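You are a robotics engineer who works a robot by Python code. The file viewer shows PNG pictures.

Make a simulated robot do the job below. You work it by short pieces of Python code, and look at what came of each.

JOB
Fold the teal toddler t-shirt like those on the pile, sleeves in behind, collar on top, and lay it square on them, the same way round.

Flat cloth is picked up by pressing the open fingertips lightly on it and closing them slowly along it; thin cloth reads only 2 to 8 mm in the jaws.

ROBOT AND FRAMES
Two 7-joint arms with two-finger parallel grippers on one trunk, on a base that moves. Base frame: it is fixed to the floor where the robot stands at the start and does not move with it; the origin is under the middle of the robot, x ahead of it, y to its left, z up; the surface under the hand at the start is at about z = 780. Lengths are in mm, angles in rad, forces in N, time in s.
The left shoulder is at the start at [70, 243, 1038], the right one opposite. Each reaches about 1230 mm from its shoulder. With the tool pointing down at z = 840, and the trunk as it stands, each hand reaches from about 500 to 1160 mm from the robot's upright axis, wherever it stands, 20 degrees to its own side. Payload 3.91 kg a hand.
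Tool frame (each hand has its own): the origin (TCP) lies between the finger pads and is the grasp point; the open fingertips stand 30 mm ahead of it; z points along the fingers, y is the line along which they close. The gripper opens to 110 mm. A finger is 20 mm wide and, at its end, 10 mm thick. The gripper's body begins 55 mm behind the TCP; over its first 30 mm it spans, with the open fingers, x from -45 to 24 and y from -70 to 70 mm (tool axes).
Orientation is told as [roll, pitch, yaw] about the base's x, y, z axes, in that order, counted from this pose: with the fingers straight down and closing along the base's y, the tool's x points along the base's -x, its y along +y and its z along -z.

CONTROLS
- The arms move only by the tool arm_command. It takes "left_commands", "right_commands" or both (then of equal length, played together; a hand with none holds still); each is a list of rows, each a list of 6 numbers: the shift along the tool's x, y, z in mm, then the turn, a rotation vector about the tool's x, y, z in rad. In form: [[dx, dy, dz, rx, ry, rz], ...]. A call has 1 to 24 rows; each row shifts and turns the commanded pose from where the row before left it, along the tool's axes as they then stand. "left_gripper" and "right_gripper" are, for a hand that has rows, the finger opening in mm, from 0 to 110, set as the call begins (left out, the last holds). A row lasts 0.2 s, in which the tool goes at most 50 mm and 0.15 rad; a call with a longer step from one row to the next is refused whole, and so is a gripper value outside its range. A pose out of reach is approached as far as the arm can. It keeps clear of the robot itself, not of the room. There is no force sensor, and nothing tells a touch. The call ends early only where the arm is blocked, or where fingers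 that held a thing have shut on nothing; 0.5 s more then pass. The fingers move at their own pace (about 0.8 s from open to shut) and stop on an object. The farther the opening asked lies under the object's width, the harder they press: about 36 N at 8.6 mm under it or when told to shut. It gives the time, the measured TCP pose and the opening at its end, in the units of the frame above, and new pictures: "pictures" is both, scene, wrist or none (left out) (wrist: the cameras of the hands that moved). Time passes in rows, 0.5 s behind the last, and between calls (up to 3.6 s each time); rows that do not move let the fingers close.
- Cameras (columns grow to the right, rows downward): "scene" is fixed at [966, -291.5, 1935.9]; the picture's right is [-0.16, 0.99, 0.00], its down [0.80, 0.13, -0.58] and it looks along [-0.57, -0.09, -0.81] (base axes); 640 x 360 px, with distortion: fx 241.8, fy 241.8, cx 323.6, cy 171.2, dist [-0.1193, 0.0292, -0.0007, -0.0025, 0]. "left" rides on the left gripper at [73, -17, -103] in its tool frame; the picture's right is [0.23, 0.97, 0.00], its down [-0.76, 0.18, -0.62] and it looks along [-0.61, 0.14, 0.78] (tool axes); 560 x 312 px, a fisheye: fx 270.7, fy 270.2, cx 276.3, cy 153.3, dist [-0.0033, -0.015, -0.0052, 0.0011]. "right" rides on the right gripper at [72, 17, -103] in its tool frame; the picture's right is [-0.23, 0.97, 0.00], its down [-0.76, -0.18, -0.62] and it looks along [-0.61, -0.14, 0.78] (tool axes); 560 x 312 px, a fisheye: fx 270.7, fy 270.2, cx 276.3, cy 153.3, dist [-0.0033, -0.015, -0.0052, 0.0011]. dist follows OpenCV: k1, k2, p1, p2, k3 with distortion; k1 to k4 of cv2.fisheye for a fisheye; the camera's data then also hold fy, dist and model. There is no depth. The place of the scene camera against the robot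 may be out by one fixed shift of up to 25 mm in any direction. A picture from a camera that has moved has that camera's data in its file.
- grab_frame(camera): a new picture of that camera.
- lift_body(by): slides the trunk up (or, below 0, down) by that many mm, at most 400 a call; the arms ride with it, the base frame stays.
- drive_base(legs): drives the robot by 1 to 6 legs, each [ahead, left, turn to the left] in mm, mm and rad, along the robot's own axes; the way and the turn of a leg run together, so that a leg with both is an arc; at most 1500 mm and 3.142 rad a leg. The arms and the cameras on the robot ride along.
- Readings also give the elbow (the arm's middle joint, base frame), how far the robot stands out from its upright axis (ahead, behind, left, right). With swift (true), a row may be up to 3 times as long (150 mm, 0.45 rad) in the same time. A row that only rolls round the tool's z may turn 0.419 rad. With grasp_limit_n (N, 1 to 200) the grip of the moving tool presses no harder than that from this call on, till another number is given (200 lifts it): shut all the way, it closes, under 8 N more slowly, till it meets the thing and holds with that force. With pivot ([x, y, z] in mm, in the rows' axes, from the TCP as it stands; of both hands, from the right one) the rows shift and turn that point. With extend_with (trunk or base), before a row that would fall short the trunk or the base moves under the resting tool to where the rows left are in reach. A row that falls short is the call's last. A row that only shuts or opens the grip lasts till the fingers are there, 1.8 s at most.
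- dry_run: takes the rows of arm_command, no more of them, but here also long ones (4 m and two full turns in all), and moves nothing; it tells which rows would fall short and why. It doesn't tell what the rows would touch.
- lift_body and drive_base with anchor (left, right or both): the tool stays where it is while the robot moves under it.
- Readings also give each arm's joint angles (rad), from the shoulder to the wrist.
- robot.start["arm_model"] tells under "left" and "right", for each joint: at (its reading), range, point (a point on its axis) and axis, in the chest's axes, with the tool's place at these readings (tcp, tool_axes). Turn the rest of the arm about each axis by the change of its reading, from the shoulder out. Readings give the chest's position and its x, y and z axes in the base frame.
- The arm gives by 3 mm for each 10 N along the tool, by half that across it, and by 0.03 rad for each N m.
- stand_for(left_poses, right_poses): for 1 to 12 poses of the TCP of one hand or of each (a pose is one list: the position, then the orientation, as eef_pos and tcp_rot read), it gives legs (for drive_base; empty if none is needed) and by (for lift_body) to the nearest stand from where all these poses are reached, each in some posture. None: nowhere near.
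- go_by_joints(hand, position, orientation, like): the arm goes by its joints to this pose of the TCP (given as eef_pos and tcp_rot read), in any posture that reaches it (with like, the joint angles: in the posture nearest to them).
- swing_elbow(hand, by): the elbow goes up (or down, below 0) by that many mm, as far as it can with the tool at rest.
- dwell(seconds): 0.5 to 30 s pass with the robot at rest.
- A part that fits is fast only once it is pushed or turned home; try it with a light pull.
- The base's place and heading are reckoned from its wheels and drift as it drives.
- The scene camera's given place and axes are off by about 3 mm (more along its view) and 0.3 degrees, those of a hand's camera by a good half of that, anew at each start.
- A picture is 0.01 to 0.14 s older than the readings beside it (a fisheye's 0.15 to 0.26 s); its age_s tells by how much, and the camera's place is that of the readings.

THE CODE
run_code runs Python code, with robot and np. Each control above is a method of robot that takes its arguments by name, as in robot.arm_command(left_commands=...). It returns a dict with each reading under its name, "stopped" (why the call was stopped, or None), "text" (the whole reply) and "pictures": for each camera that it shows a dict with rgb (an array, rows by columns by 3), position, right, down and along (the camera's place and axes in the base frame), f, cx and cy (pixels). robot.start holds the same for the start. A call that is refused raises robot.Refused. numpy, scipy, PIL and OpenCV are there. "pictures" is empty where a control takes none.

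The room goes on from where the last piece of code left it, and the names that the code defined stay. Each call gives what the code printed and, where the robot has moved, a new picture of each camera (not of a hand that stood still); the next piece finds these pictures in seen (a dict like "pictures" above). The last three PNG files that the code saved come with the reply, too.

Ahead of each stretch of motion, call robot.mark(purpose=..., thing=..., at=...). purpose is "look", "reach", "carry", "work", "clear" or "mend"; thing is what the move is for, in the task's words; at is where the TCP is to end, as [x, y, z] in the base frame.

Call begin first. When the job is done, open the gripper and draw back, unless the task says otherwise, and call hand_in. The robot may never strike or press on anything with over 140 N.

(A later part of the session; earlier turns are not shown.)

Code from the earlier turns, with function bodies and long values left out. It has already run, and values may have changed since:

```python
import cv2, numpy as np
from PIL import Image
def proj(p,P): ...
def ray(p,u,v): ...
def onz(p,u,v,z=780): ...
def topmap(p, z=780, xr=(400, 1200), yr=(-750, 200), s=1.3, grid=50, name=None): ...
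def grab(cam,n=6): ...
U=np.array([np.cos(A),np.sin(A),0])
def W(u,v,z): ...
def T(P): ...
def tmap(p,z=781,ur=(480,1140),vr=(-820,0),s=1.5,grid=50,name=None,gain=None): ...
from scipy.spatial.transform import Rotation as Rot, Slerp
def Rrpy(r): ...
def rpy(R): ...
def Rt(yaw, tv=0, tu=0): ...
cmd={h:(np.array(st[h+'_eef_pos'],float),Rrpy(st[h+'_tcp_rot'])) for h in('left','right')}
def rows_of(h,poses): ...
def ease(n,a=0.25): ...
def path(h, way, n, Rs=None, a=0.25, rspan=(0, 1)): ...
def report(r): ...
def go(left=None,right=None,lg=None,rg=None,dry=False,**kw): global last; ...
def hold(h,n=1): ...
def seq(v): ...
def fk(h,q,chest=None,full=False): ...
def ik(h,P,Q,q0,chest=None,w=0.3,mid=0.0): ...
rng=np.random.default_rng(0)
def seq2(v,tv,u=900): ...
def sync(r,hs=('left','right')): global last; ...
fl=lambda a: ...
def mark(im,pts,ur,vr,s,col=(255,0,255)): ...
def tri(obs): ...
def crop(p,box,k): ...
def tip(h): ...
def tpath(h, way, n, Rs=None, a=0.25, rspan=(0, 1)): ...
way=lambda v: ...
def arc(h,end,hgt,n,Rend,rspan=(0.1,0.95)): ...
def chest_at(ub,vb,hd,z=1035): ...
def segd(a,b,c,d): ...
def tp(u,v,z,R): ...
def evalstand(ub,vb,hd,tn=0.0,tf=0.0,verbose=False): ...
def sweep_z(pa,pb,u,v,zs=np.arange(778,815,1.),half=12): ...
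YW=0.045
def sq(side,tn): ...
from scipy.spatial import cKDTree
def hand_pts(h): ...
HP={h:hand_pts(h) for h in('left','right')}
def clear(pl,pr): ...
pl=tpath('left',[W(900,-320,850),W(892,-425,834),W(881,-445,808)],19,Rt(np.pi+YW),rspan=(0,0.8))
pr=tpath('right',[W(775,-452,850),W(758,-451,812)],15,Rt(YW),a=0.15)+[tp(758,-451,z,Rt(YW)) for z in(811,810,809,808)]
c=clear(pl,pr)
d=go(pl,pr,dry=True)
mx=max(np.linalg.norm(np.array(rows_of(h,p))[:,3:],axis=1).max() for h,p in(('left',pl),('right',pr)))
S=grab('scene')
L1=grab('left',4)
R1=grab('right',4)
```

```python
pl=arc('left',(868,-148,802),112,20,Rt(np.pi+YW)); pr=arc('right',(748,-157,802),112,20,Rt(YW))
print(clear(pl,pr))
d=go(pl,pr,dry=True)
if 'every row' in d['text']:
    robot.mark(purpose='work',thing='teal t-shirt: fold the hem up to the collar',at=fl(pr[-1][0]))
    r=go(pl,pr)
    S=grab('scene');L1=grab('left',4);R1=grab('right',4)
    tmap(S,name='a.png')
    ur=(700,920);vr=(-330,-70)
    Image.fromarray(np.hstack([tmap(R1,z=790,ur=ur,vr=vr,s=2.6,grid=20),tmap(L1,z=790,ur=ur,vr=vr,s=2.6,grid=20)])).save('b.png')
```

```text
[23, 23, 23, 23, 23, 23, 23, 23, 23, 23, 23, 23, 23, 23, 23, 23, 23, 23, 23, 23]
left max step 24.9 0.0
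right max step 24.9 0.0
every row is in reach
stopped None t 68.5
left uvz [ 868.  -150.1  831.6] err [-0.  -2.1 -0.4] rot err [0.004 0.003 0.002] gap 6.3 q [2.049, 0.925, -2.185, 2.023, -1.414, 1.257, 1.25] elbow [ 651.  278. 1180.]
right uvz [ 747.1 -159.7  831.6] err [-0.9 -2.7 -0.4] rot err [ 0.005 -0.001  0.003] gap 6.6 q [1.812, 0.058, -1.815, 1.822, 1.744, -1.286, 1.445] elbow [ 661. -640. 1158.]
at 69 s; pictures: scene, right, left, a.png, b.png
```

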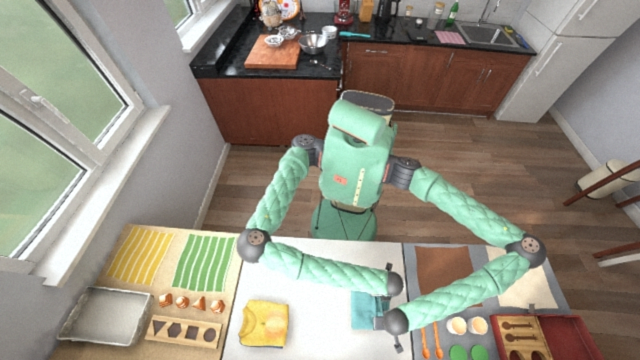

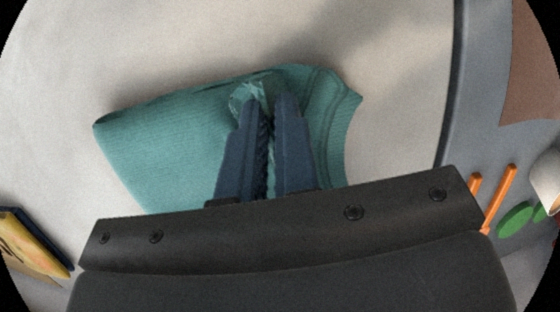

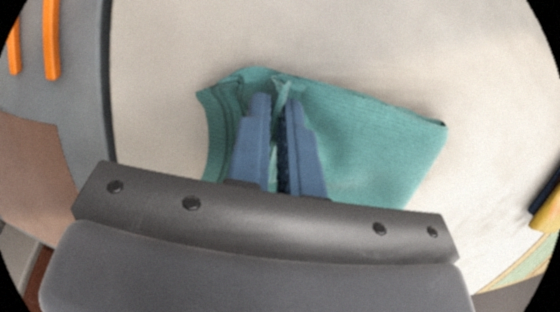

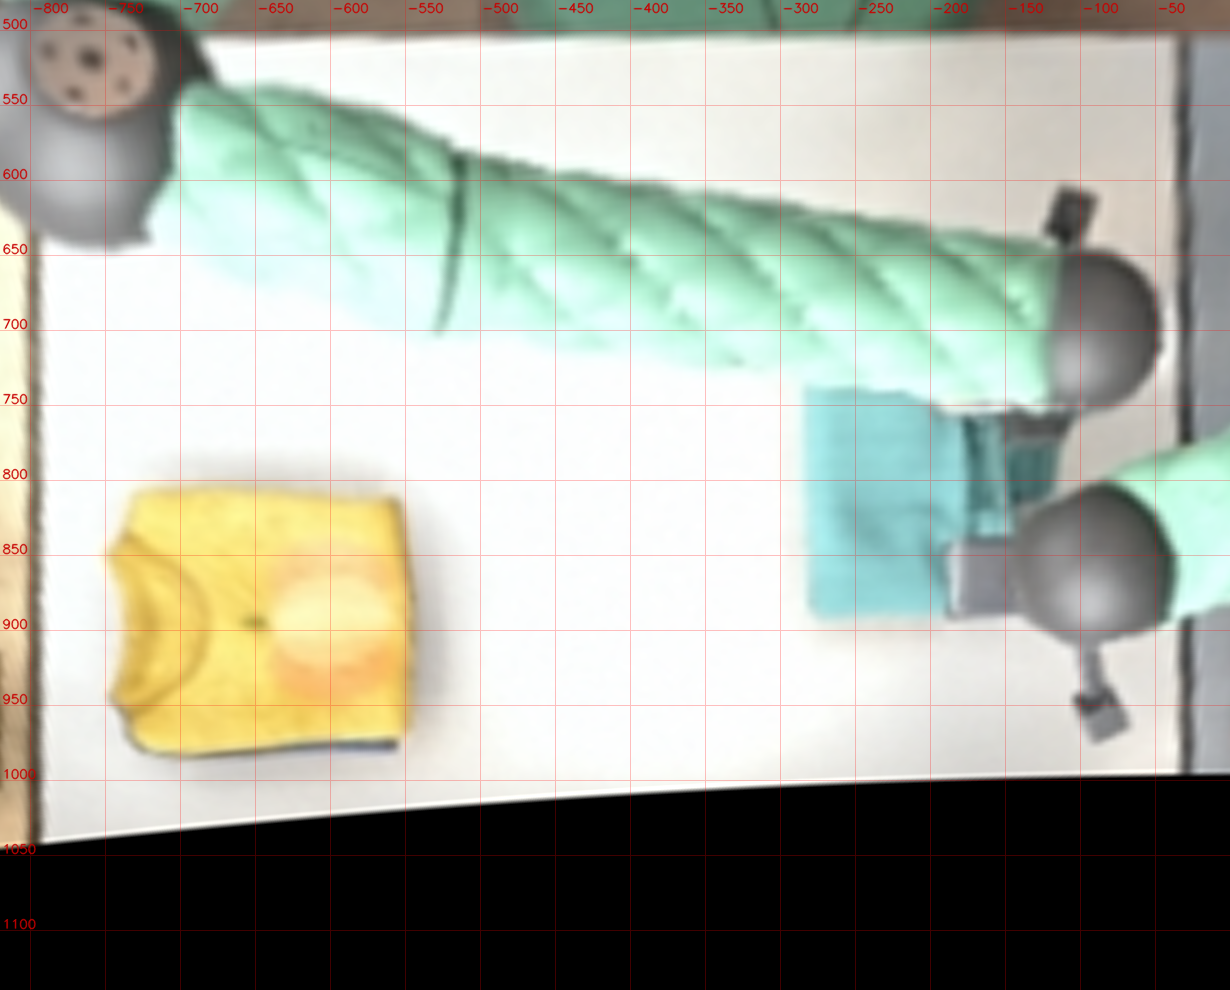

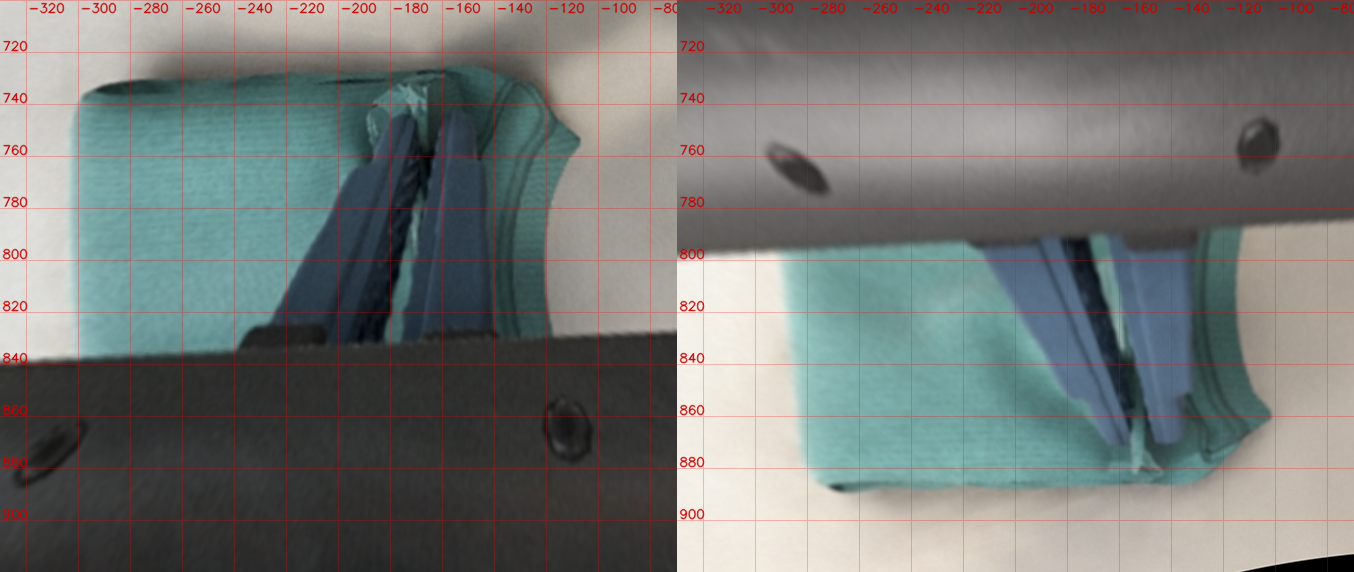

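```python
robot.mark(purpose='clear',thing='teal t-shirt: let go of the hem and stroke it flat',at=fl(W(745,-75,845)))
pl=hold('left',1)+tpath('left',[W(868,-146,797),W(867,-135,795.5),W(866,-90,795),W(865,-76,803),W(865,-72,820)],10,a=0.15)
pr=hold('right',1)+tpath('right',[W(748,-155,797),W(747,-144,795.5),W(746,-99,795),W(745,-85,803),W(745,-81,820)],10,a=0.15)
r=go(pl,pr,lg=62,rg=62)
robot.mark(purpose='reach',thing='teal t-shirt: the fold end',at=fl(W(754,-275,820)))
pl=tpath('left',[W(866,-110,842),W(871,-230,842),W(872,-270,822)],10)
pr=tpath('right',[W(747,-118,842),W(753,-236,842),W(754,-275,822)],10)
r=go(pl,pr,lg=44,rg=44)
S=grab('scene');L1=grab('left',4);R1=grab('right',4)
tmap(S,name='a.png')
ur=(700,920);vr=(-330,-70)
Image.fromarray(np.hstack([tmap(R1,z=793,ur=ur,vr=vr,s=2.6,grid=20),tmap(L1,z=793,ur=ur,vr=vr,s=2.6,grid=20)])).save('b.png')
```

```text
stopped None t 71.8
left uvz [864.2 -73.2 849.7] err [-0.8 -1.2 -0.3] rot err [0.002 0.    0.002] gap 62.4 q [2.044, 1.093, -2.126, 2.049, -1.45, 1.361, 1.15] elbow [ 599.  343. 1147.]
right uvz [743.8 -82.5 849.6] err [-1.2 -1.5 -0.4] rot err [ 0.002  0.002 -0.004] gap 62.1 q [1.822, -0.073, -1.778, 1.714, 1.785, -1.312, 1.477] elbow [ 671. -568. 1164.]
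stopped None t 74.3
left uvz [ 871.1 -271.8  851.4] err [-0.9 -1.8 -0.6] rot err [0.001 0.004 0.002] gap 43.5 q [1.972, 0.73, -2.054, 1.944, -1.37, 1.274, 1.377] elbow [ 711.  185. 1188.]
right uvz [ 752.6 -276.3  851.5] err [-1.4 -1.3 -0.5] rot err [ 0.002  0.003 -0.002] gap 44.1 q [1.841, 0.269, -1.827, 1.943, 1.747, -1.309, 1.358] elbow [ 623. -747. 1171.]
at 74 s; pictures: scene, right, left, a.png, b.png
```

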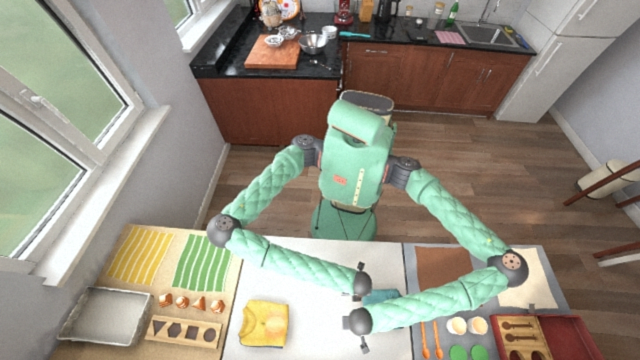

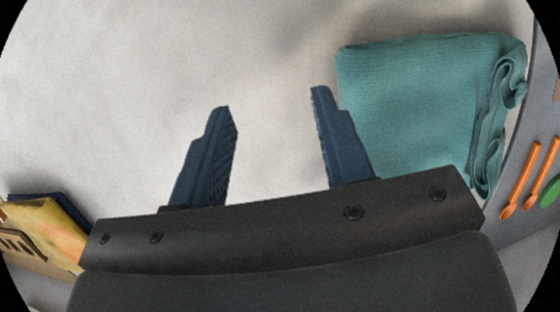

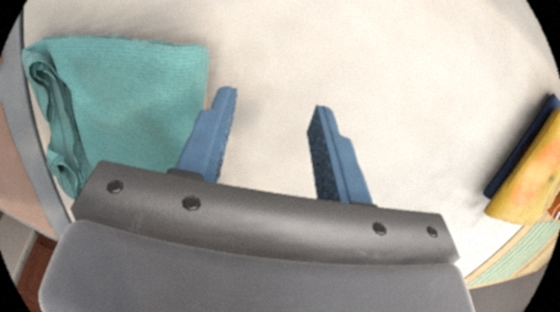

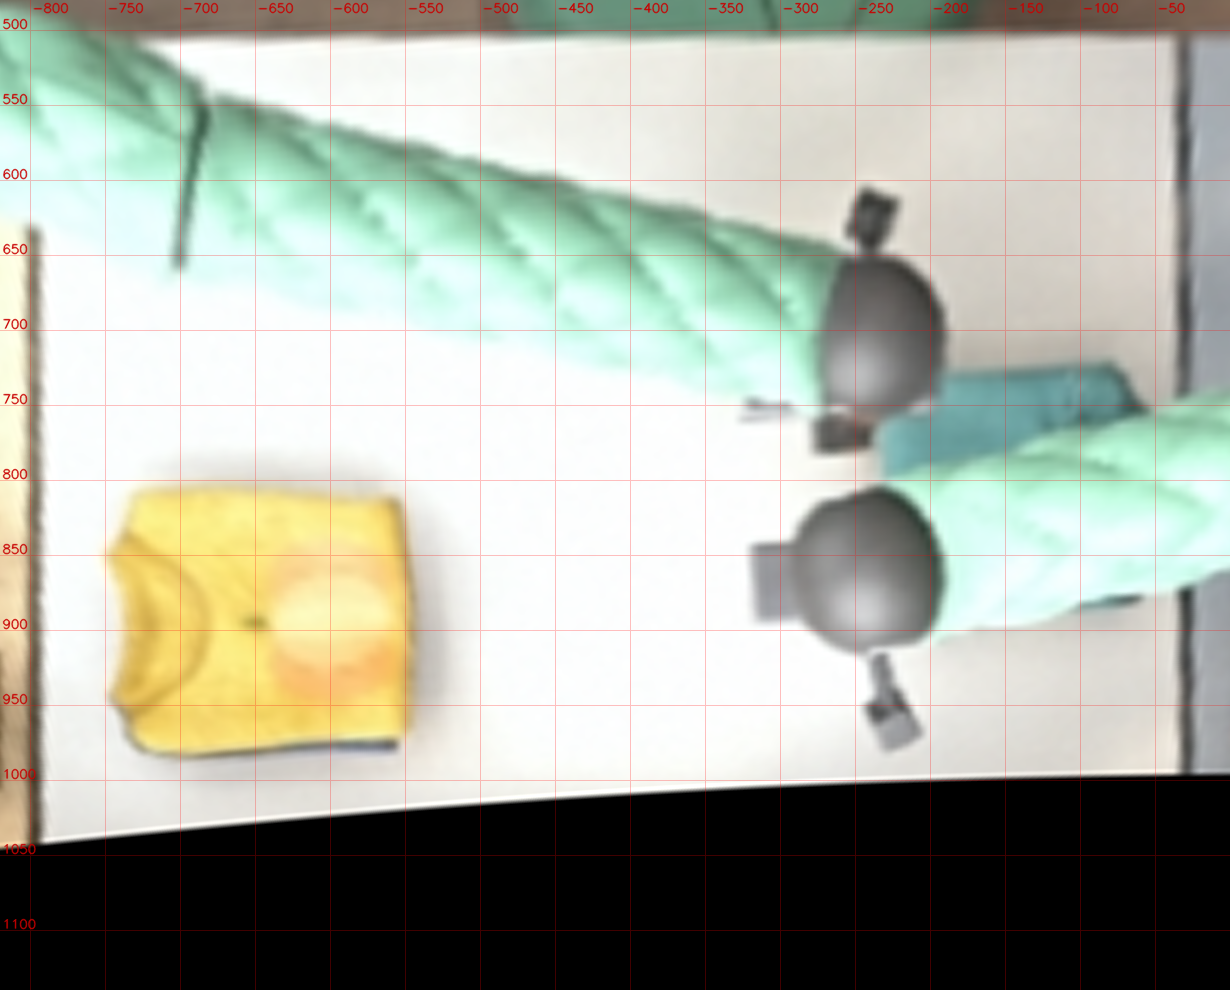

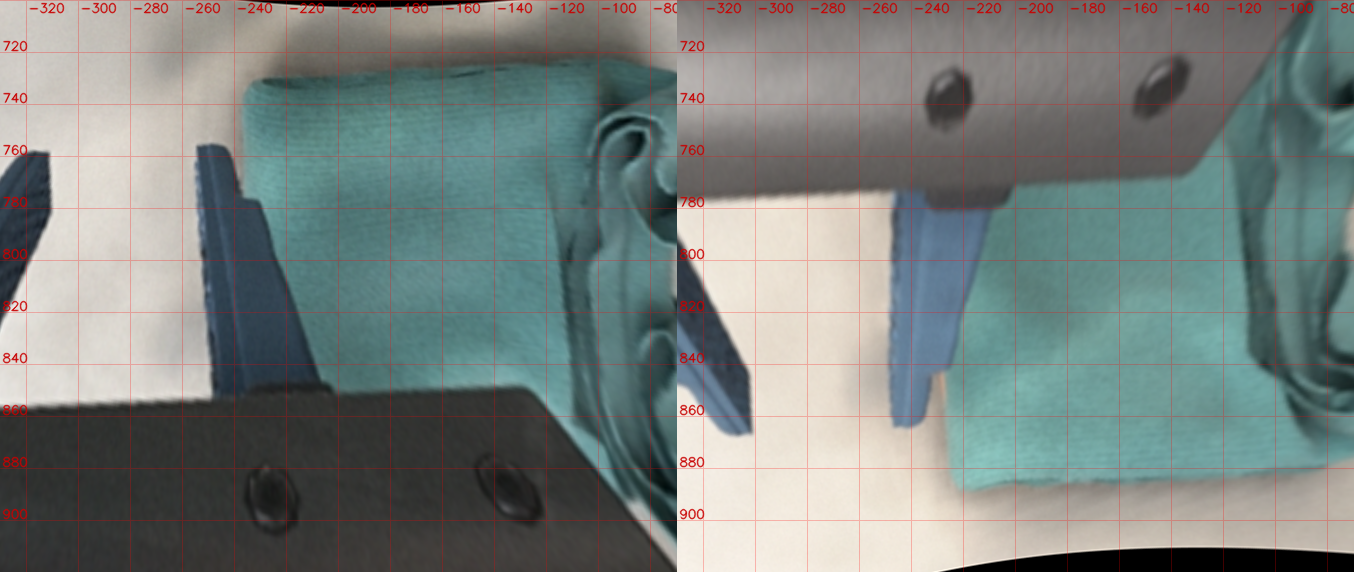

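```python
L1=grab('left',10);R1=grab('right',10)
def gam(im,g=0.7): return (255*(im/255.)**g).astype(np.uint8)
Image.fromarray(np.hstack([gam(crop(R1,(440,20,545,215),5),0.6),gam(crop(L1,(10,20,115,215),5),0.8)])).save('a.png')
ur=(700,920);vr=(-250,-20)
Image.fromarray(np.hstack([gam(tmap(R1,z=800,ur=ur,vr=vr,s=2.9,grid=20),0.6),gam(tmap(L1,z=800,ur=ur,vr=vr,s=2.9,grid=20),0.8)])).save('b.png')
```

```text
at 74 s; pictures: a.png, b.png
```

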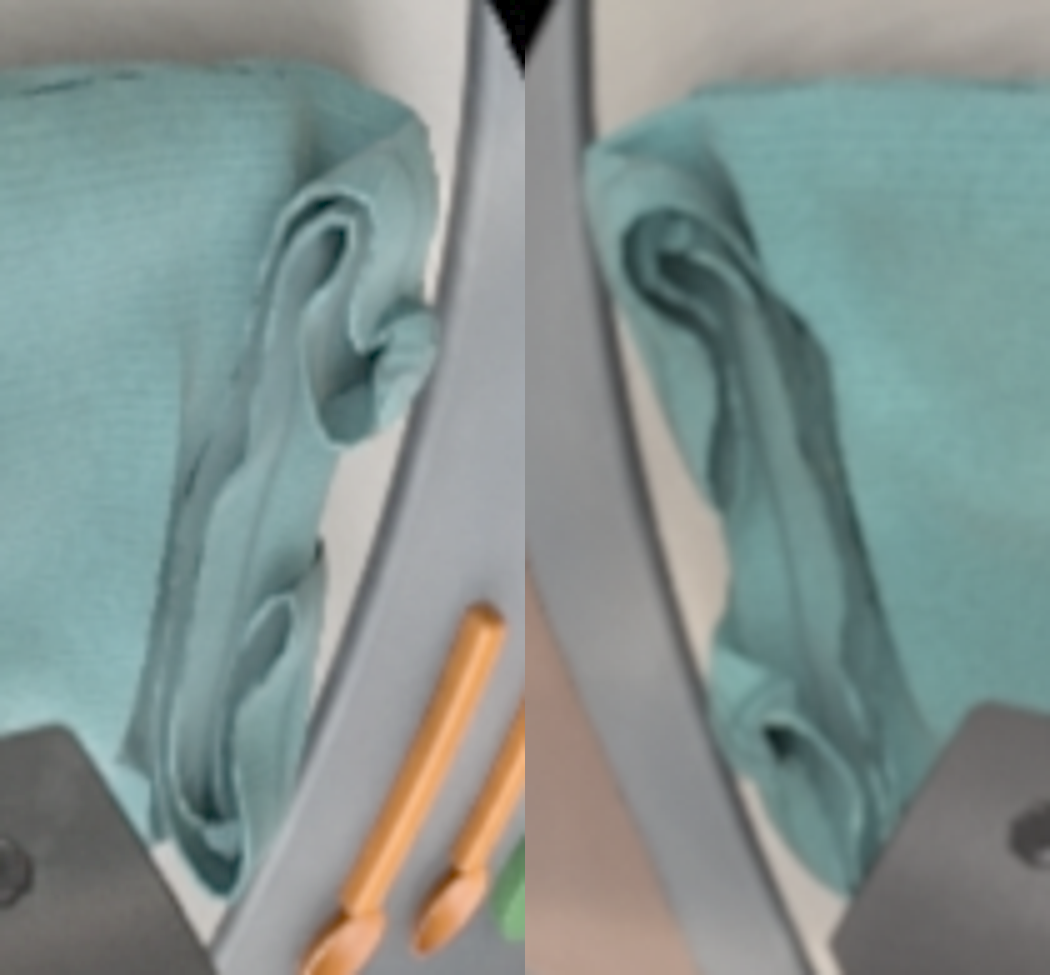

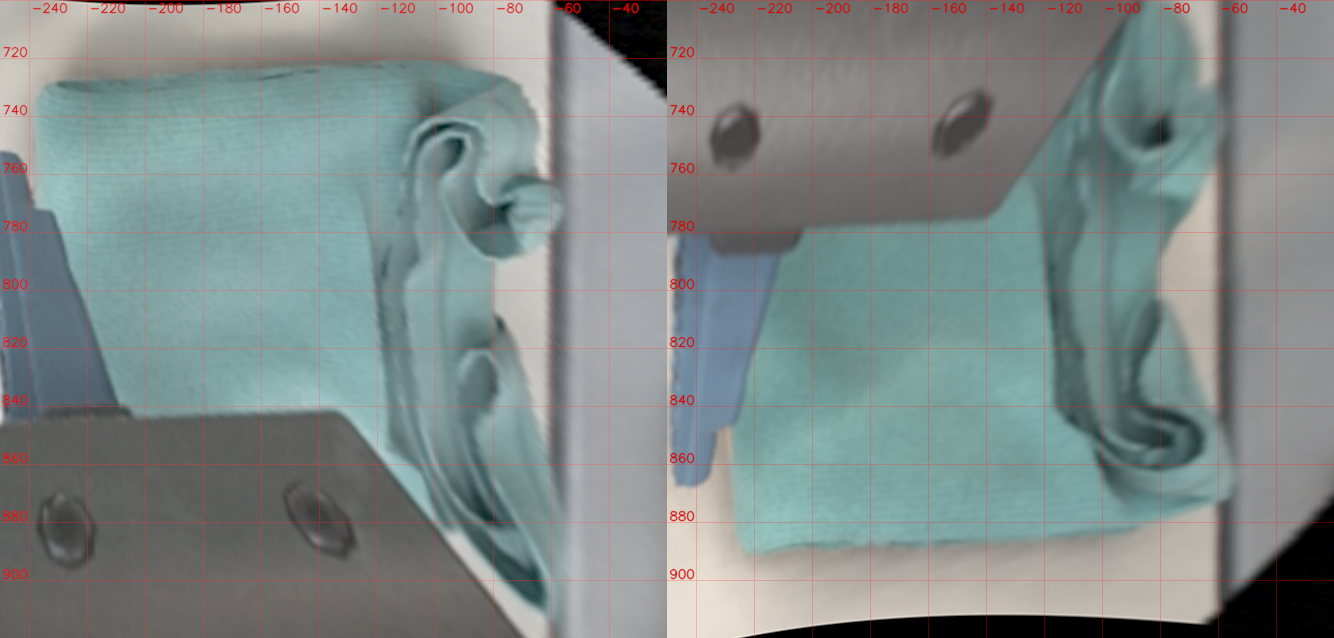

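```python
YW=0.06
robot.mark(purpose='reach',thing='teal t-shirt: the fold end',at=fl(W(751,-226,819)))
pl=tpath('left',[W(869,-228,815),W(869,-218,800),W(869,-218,788)],7,Rt(np.pi+YW))
pr=tpath('right',[W(752,-235,815),W(752,-225,800),W(752,-225,788)],7,Rt(YW))
print(clear(pl,pr))
r=go(pl,pr,lg=36,rg=36)
L1=grab('left',4);R1=grab('right',4)
Image.fromarray(np.hstack([gam(crop(R1,(200,20,380,170),4)),crop(L1,(170,20,350,170),4)])).save('b.png')
```

```text
[21, 21, 21, 21, 20, 21, 21]
stopped None t 76.1
left uvz [ 868.1 -219.2  819.4] err [-0.9 -1.2  1.4] rot err [-0.002 -0.003  0.006] gap 36.6 q [1.958, 0.819, -2.101, 1.99, -1.435, 1.244, 1.363] elbow [ 692.  227. 1169.]
right uvz [ 751.  -226.4  819.6] err [-1.  -1.4  1.6] rot err [ 0.    -0.002  0.   ] gap 36.9 q [1.803, 0.171, -1.843, 1.894, 1.709, -1.281, 1.395] elbow [ 647. -699. 1152.]
at 76 s; pictures: scene, right, left, b.png
```

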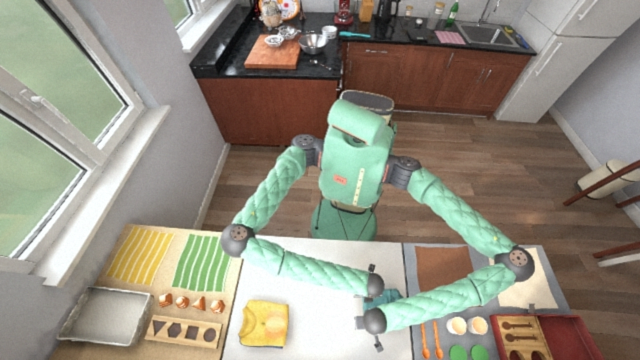

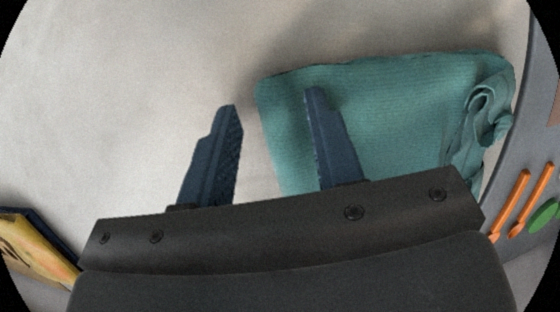

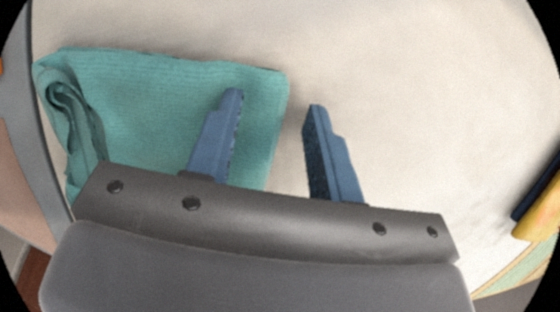

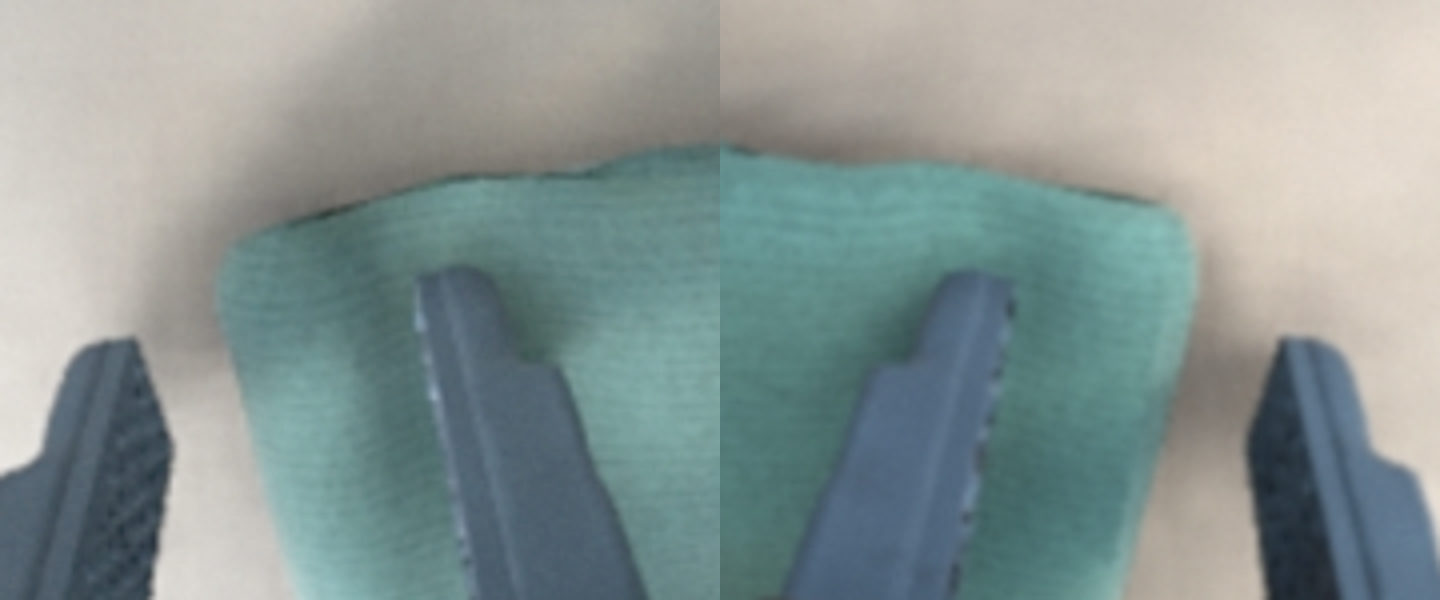

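```python
robot.mark(purpose='work',thing='teal t-shirt: pinch the fold',at=fl(W(751,-226,819)))
pl=tpath('left',[W(869,-218,786.2)],2,Rt(np.pi+YW,0,0.11))
pr=tpath('right',[W(752,-225,786.2)],2,Rt(YW,0,0.11))
r=go(pl,pr)
r=go(hold('left'),hold('right'),lg=0,rg=0,grasp_limit_n=25)
L1=grab('left',4);R1=grab('right',4)
Image.fromarray(np.hstack([gam(crop(R1,(200,20,380,170),4)),crop(L1,(170,20,350,170),4)])).save('b.png')
```

```text
stopped None t 77.0
left uvz [ 868.2 -222.2  816.4] err [-0.8 -0.9  0.4] rot err [ 0.001 -0.002  0.004] gap 36.6 q [1.969, 0.763, -2.126, 1.972, -1.443, 1.321, 1.393] elbow [ 703.  203. 1180.]
right uvz [ 751.3 -229.4  816.9] err [-0.7 -1.1  0.9] rot err [ 0.001 -0.002  0.   ] gap 36.9 q [1.765, 0.223, -1.815, 1.918, 1.688, -1.208, 1.377] elbow [ 641. -726. 1133.]
stopped None t 79.2
left uvz [ 867.9 -222.3  819.1] err [-1.1 -1.   3.1] rot err [ 0.003 -0.003  0.006] gap 5.4 q [1.97, 0.763, -2.124, 1.97, -1.44, 1.326, 1.393] elbow [ 703.  202. 1181.]
right uvz [ 751.8 -229.6  818.8] err [-0.2 -1.3  2.8] rot err [ 0.004 -0.002  0.   ] gap 7.2 q [1.763, 0.225, -1.812, 1.916, 1.689, -1.21, 1.374] elbow [ 641. -727. 1132.]
at 79 s; pictures: scene, right, left, b.png
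```

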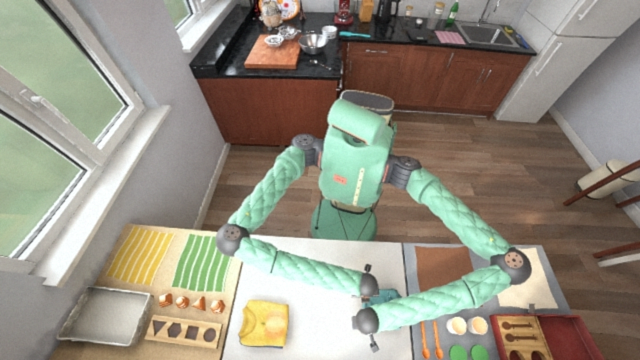

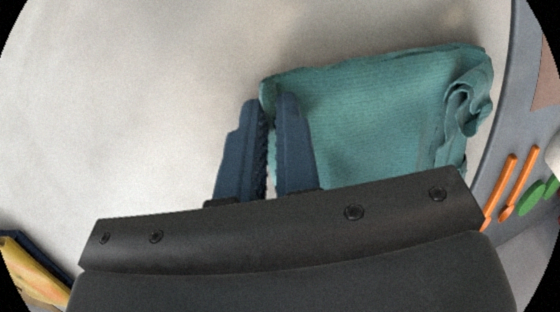

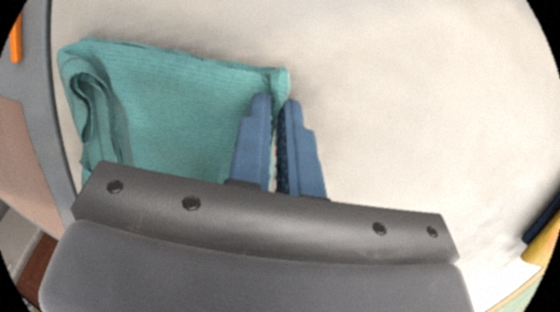

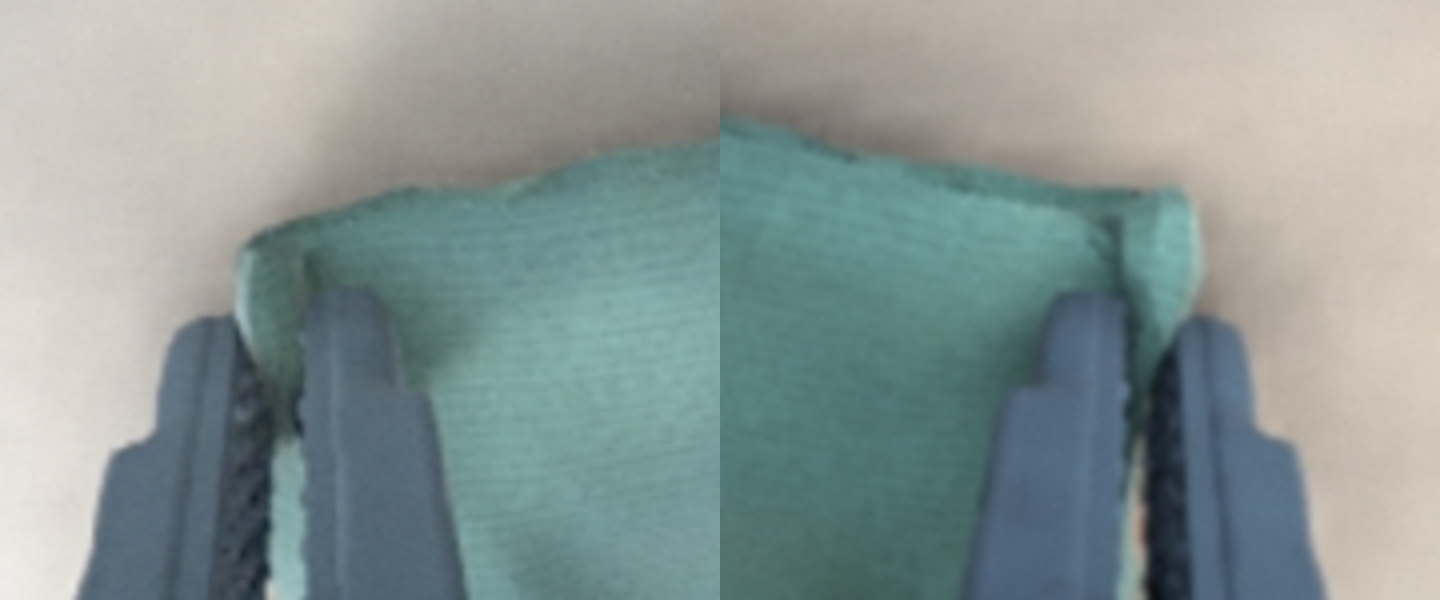

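```python
HW=58.6
def both(way,n,yaw,tu,a=0.25,rspan=(0,1),tn=0.0):
    # way: (u,v,z) of the point midway between the two hands' fingertips
    tl,tr=tip('left'),tip('right'); mid=(tl+tr)/2; dl=T(tl-tr); y0=np.arctan2(dl[1],dl[0]); hw=np.hypot(dl[0],dl[1])/2
    keep=cmd['left']; cmd['left']=(mid,keep[1]); mp=path('left',[W(*w) for w in way],n,None,a); cmd['left']=keep
    k=np.clip((ease(n,a)-rspan[0])/(rspan[1]-rspan[0]),0,1); out={}
    for h,sg,Re in(('left',1,Rt(np.pi+yaw,0,tu)),('right',-1,Rt(yaw,-tn,tu))):
        sl=Slerp([0,1],Rot.from_matrix([cmd[h][1],Re])); ps=[]
        for (p,_),kk in zip(mp,k):
            y=y0+(yaw-y0)*kk; R=sl(kk).as_matrix()
            ps.append((p+sg*hw*W(np.cos(y),np.sin(y),0)-30*R[:,2],R))
        out[h]=ps
    return out['left'],out['right']
pl,pr=both([(812,-222,880),(825,-260,975),(850,-380,1020)],16,0.012,0.0,rspan=(0.3,1))
d=go(pl,pr,dry=True); print(clear(pl,pr))
if 'every row' in d['text']:
    robot.mark(purpose='carry',thing='folded teal t-shirt to the pile',at=fl(W(837,-565,855)))
    r=go(pl,pr)
    S=grab('scene');L1=grab('left',6);R1=grab('right',6)
    Image.fromarray(np.hstack([gam(crop(R1,(190,0,350,150),4)),gam(crop(L1,(200,0,360,150),4),0.85)])).save('b.png')
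    Image.fromarray(crop(S,(280,265,390,360),9)).save('a.png')
```

```text
left max step 25.3 0.013
right max step 25.3 0.013
every row is in reach
[21, 21, 21, 21, 21, 21, 21, 21, 21, 21, 21, 21, 21, 21, 21, 21]
stopped None t 82.9
left uvz [ 908.4 -381.9 1049.7] err [-0.2 -2.6 -0.3] rot err [-0.002 -0.    -0.002] gap 5.1 q [2.112, 0.524, -1.911, 1.674, -1.124, 1.475, 1.278] elbow [ 714.   87. 1277.]
right uvz [ 791.  -382.3 1050. ] err [-0.4 -1.6  0. ] rot err [-0.002  0.002  0.003] gap 6.9 q [2.004, 0.447, -1.676, 1.854, 1.96, -1.546, 1.148] elbow [ 549. -825. 1245.]
at 85 s; pictures: scene, right, left, b.png, a.png
```

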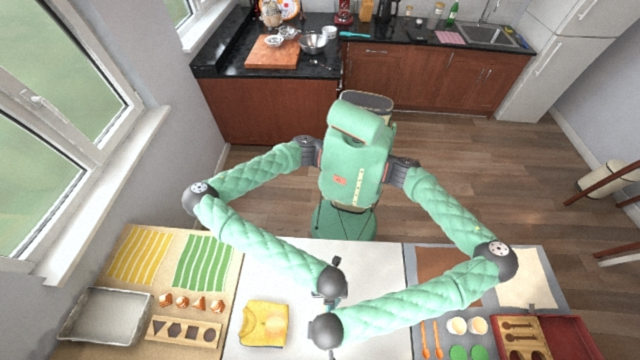

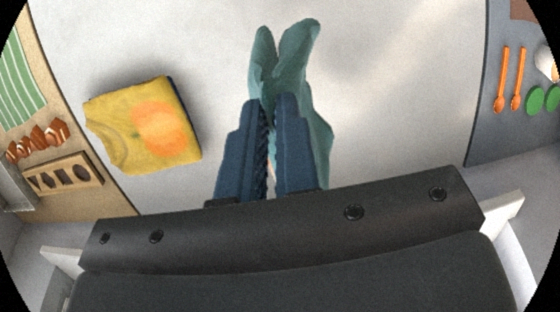

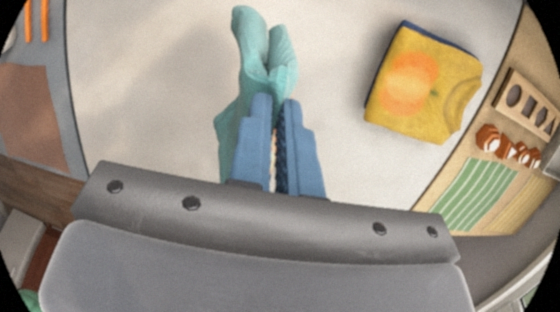

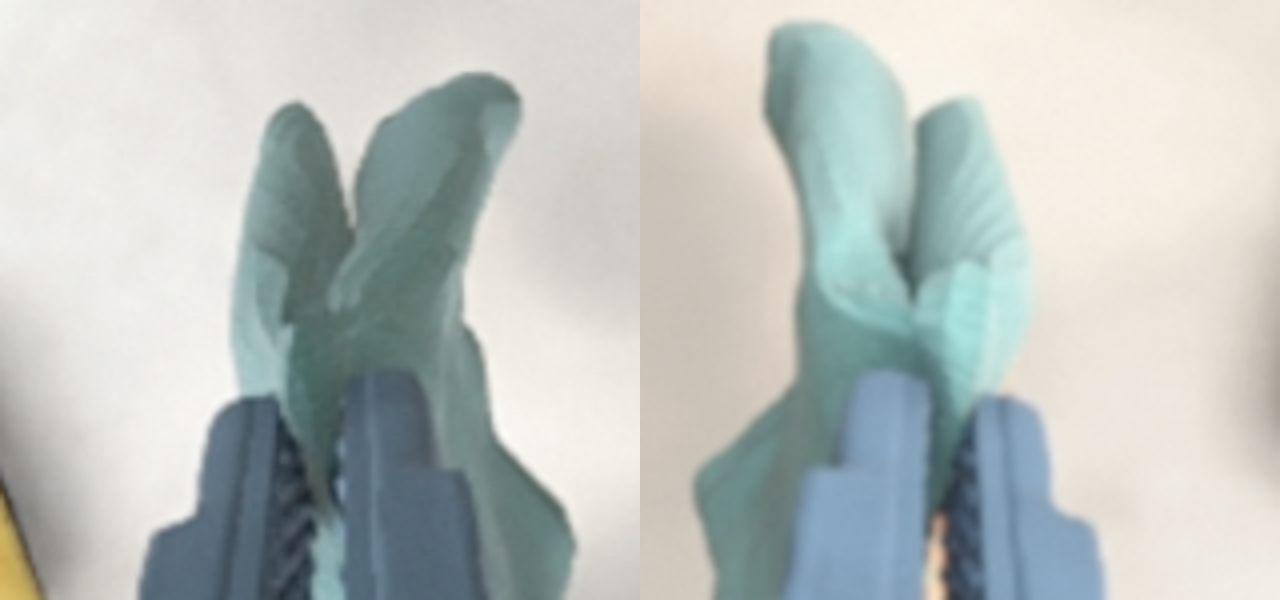

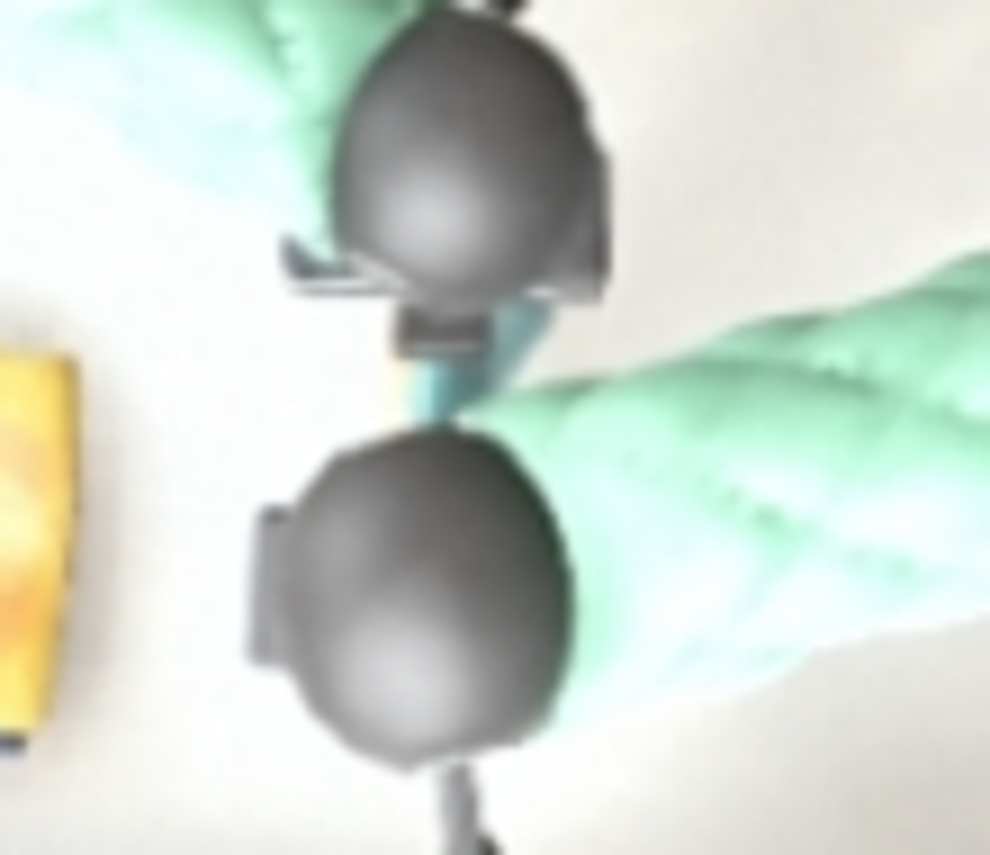

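```python
def onu(p,x,y,u):
    d=ray(p,x,y); return T(p['position']+d*(u-p['position']@U)/(d@U)).round(0)
print('bulge',tri([(R1,334,136),(L1,214,120)]).round(0),[onu(R1,334,136,u) for u in(830,850,870)],[onu(L1,214,120,u) for u in(830,850,870)])
print('near collar-half end',[onu(R1,264,25,u) for u in(765,771,778)],'near hem end',[onu(R1,311,18,u) for u in(762,771)])
print('far collar-half end',[onu(L1,281,24,u) for u in(920,927,933)],'far hem end',[onu(L1,241,5,u) for u in(927,935)])
ur=(780,1020);vr=(-780,-520)
ims=[tmap(p,z=811,ur=ur,vr=vr,s=1.8,grid=20) for p in(R1,L1,S)]
Image.fromarray(np.hstack(ims)).save('a.png')
for u,v in[(897,-648),(897,-682),(850,-735),(945,-735),(897,-600),(850,-600),(945,-600)]: print(u,v,sweep_z(R1,L1,u,v,np.arange(790,830,1.),16),sweep_z(S,L1,u,v,np.arange(790,830,1.),16))
```

```text
bulge [ 857. -344.  965.] [array([ 830., -350., 1001.]), array([ 850., -347.,  974.]), array([ 870., -344.,  946.])] [array([ 830., -337.,  924.]), array([ 850., -340.,  954.]), array([ 870., -344.,  985.])]
near collar-half end [array([ 765., -389.,  899.]), array([ 771., -391.,  866.]), array([ 778., -395.,  828.])] near hem end [array([ 762., -347.,  925.]), array([ 771., -343.,  877.])]
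far collar-half end [array([ 920., -385.,  830.]), array([ 927., -383.,  867.]), array([ 933., -381.,  899.])] far hem end [array([ 927., -331.,  790.]), array([ 935., -336.,  844.])]
897 -648 (np.float64(819.0), 0.22) (np.float64(802.0), 0.03)
897 -682 (np.float64(790.0), -0.13) (np.float64(802.0), 0.79)
850 -735 (np.float64(799.0), 0.45) (np.float64(790.0), 0.49)
945 -735 (np.float64(797.0), 0.13) (np.float64(813.0), 0.13)
897 -600 (np.float64(817.0), 0.6) (np.float64(822.0), 0.5)
850 -600 (np.float64(818.0), 0.39) (np.float64(819.0), 0.21)
945 -600 (np.float64(799.0), 0.08) (np.float64(794.0), 0.23)
at 85 s; pictures: a.png
```

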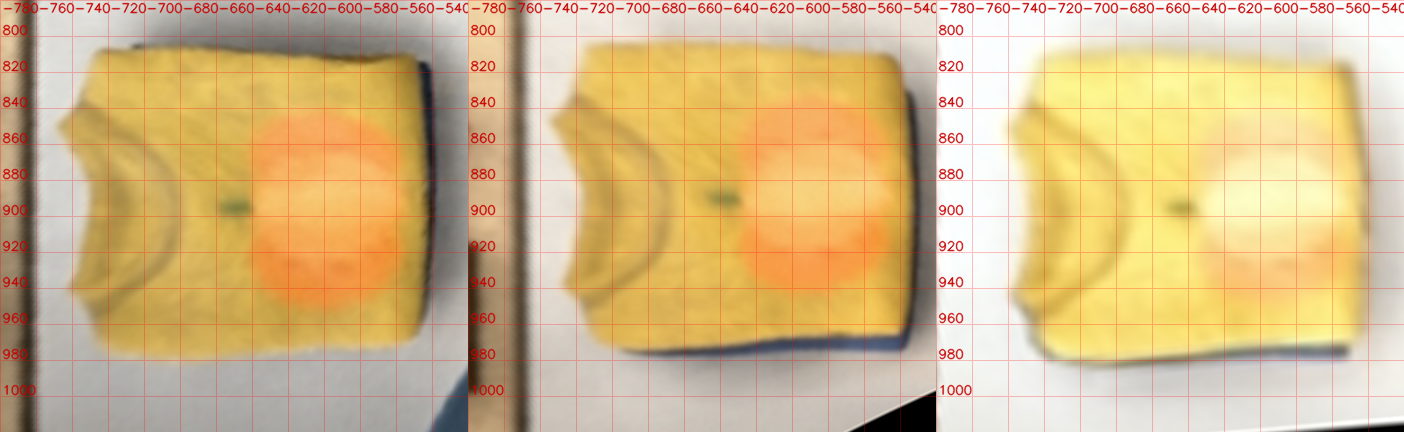

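```python
pl,pr=both([(880,-560,1024),(891,-720,1020),(891,-782,995)],16,0.012,0.0)
d=go(pl,pr,dry=True)
if 'every row' in d['text']:
    r=go(pl,pr)
    S=grab('scene',10);L2=grab('left',6);R2=grab('right',6)
    Image.fromarray(np.hstack([gam(crop(R2,(200,0,420,200),3)),gam(crop(L2,(130,0,350,200),3),0.85)])).save('b.png')
    Image.fromarray(crop(S,(200,265,310,360),9)).save('a.png')
```

```text
left max step 31.3 0.0
right max step 31.3 0.0
every row is in reach
stopped None t 88.8
left uvz [ 949.7 -785.8 1024.3] err [ 0.1 -4.5 -0.7] rot err [-0.    -0.    -0.002] gap 5.1 q [1.89, -0.298, -1.85, 0.613, -1.098, 1.604, 1.103] elbow [ 681. -349. 1187.]
right uvz [ 831.8 -784.8 1024.4] err [-0.6 -2.1 -0.6] rot err [-0.     0.002  0.003] gap 6.9 q [1.958, 0.927, -1.751, 1.698, 1.806, -1.67, 0.529] elbow [  379. -1002.  1165.]
at 90 s; pictures: scene, right, left, b.png, a.png
```

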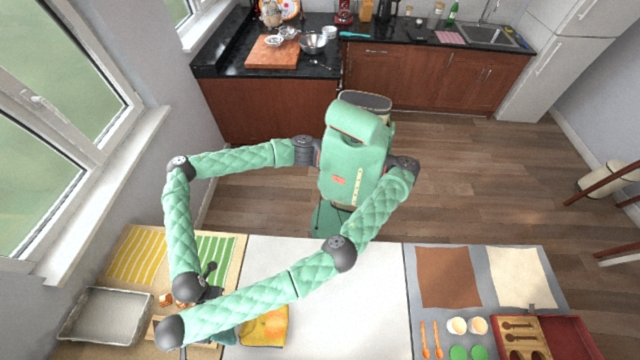

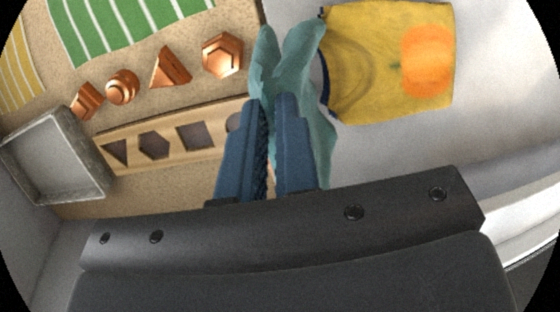

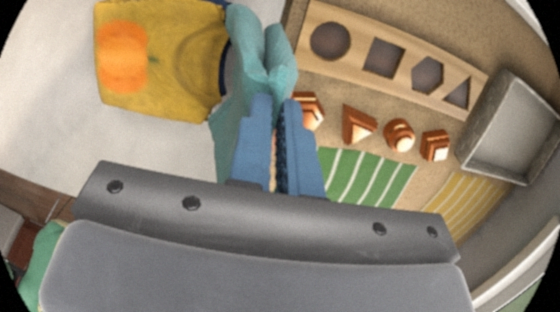

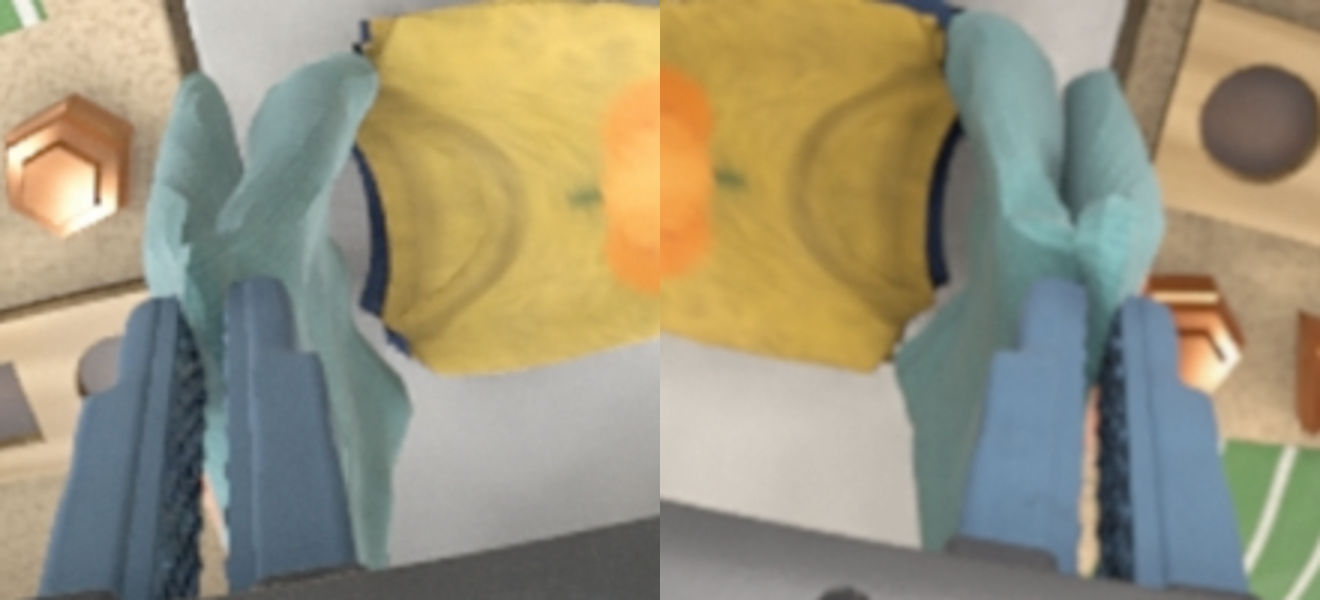

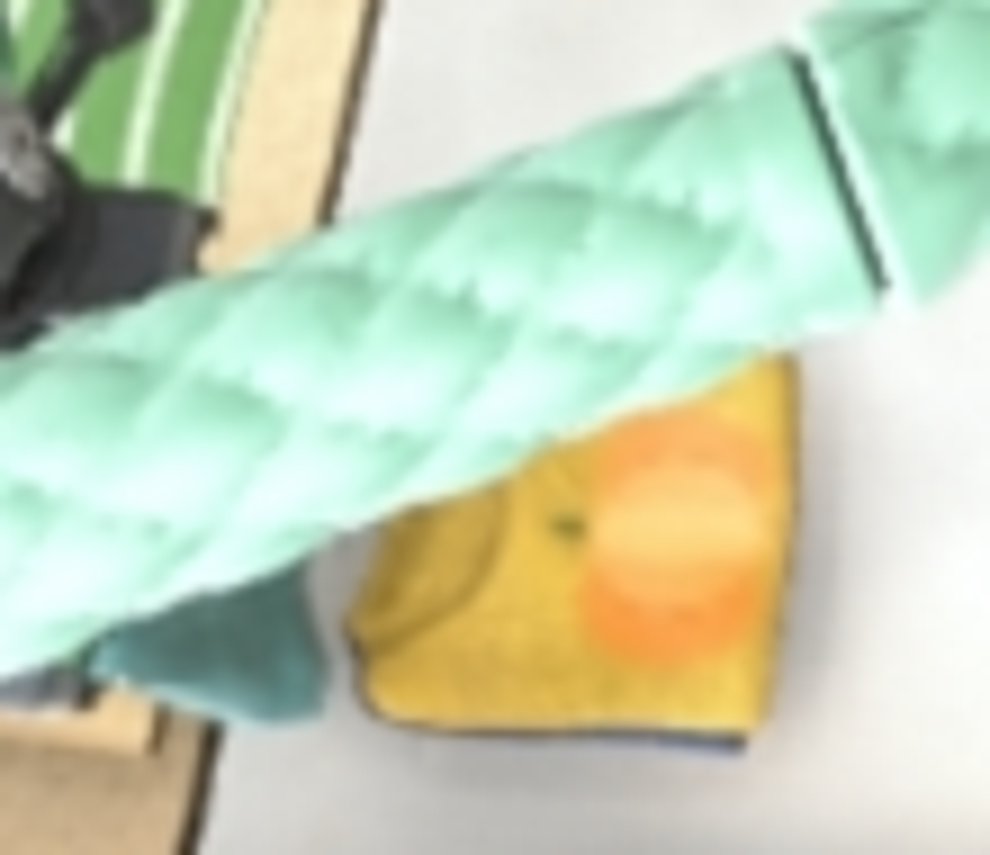

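```python
print('far hem corner',tri([(S,200+325/9,265+690/9),(R2,200+411/3,408/3)]).round(0),tri([(S,200+322/9,265+700/9),(L2,130+(950-660)/3,35/3)]).round(0))
for z in(830,850,870): print(z,T(onz(S,200+325/9,265+690/9,z)).round(0),T(onz(R2,200+411/3,408/3,z)).round(0),T(onz(L2,130+(950-660)/3,35/3,z)).round(0))
print('stem',tri([(R2,200+583/3,197/3),(L2,130+(730-660)/3,180/3),(S,200+568/9,265+526/9)]).round(0))
print('collar front',tri([(R2,200+522/3,210/3),(L2,130+(795-660)/3,183/3)]).round(0))
print('back neck',tri([(R2,200+387/3,240/3),(L2,130+(927-660)/3,215/3)]).round(0))
ur=(780,1020);vr=(-800,-520)
Image.fromarray(np.hstack([tmap(p,z=806,ur=ur,vr=vr,s=2.3,grid=20) for p in(R2,L2)])).save('a.png')
```

```text
far hem corner [ 972. -732.  836.] [ 973. -728.  848.]
830 [ 972. -733.  830.] [ 978. -732.  830.] [ 968. -727.  830.]
850 [ 971. -726.  850.] [ 963. -735.  850.] [ 972. -730.  850.]
870 [ 970. -720.  870.] [ 949. -737.  870.] [ 975. -732.  870.]
stem [ 894. -642.  816.]
collar front [ 895. -672.  818.]
back neck [ 895. -732.  829.]
at 90 s; pictures: a.png
```

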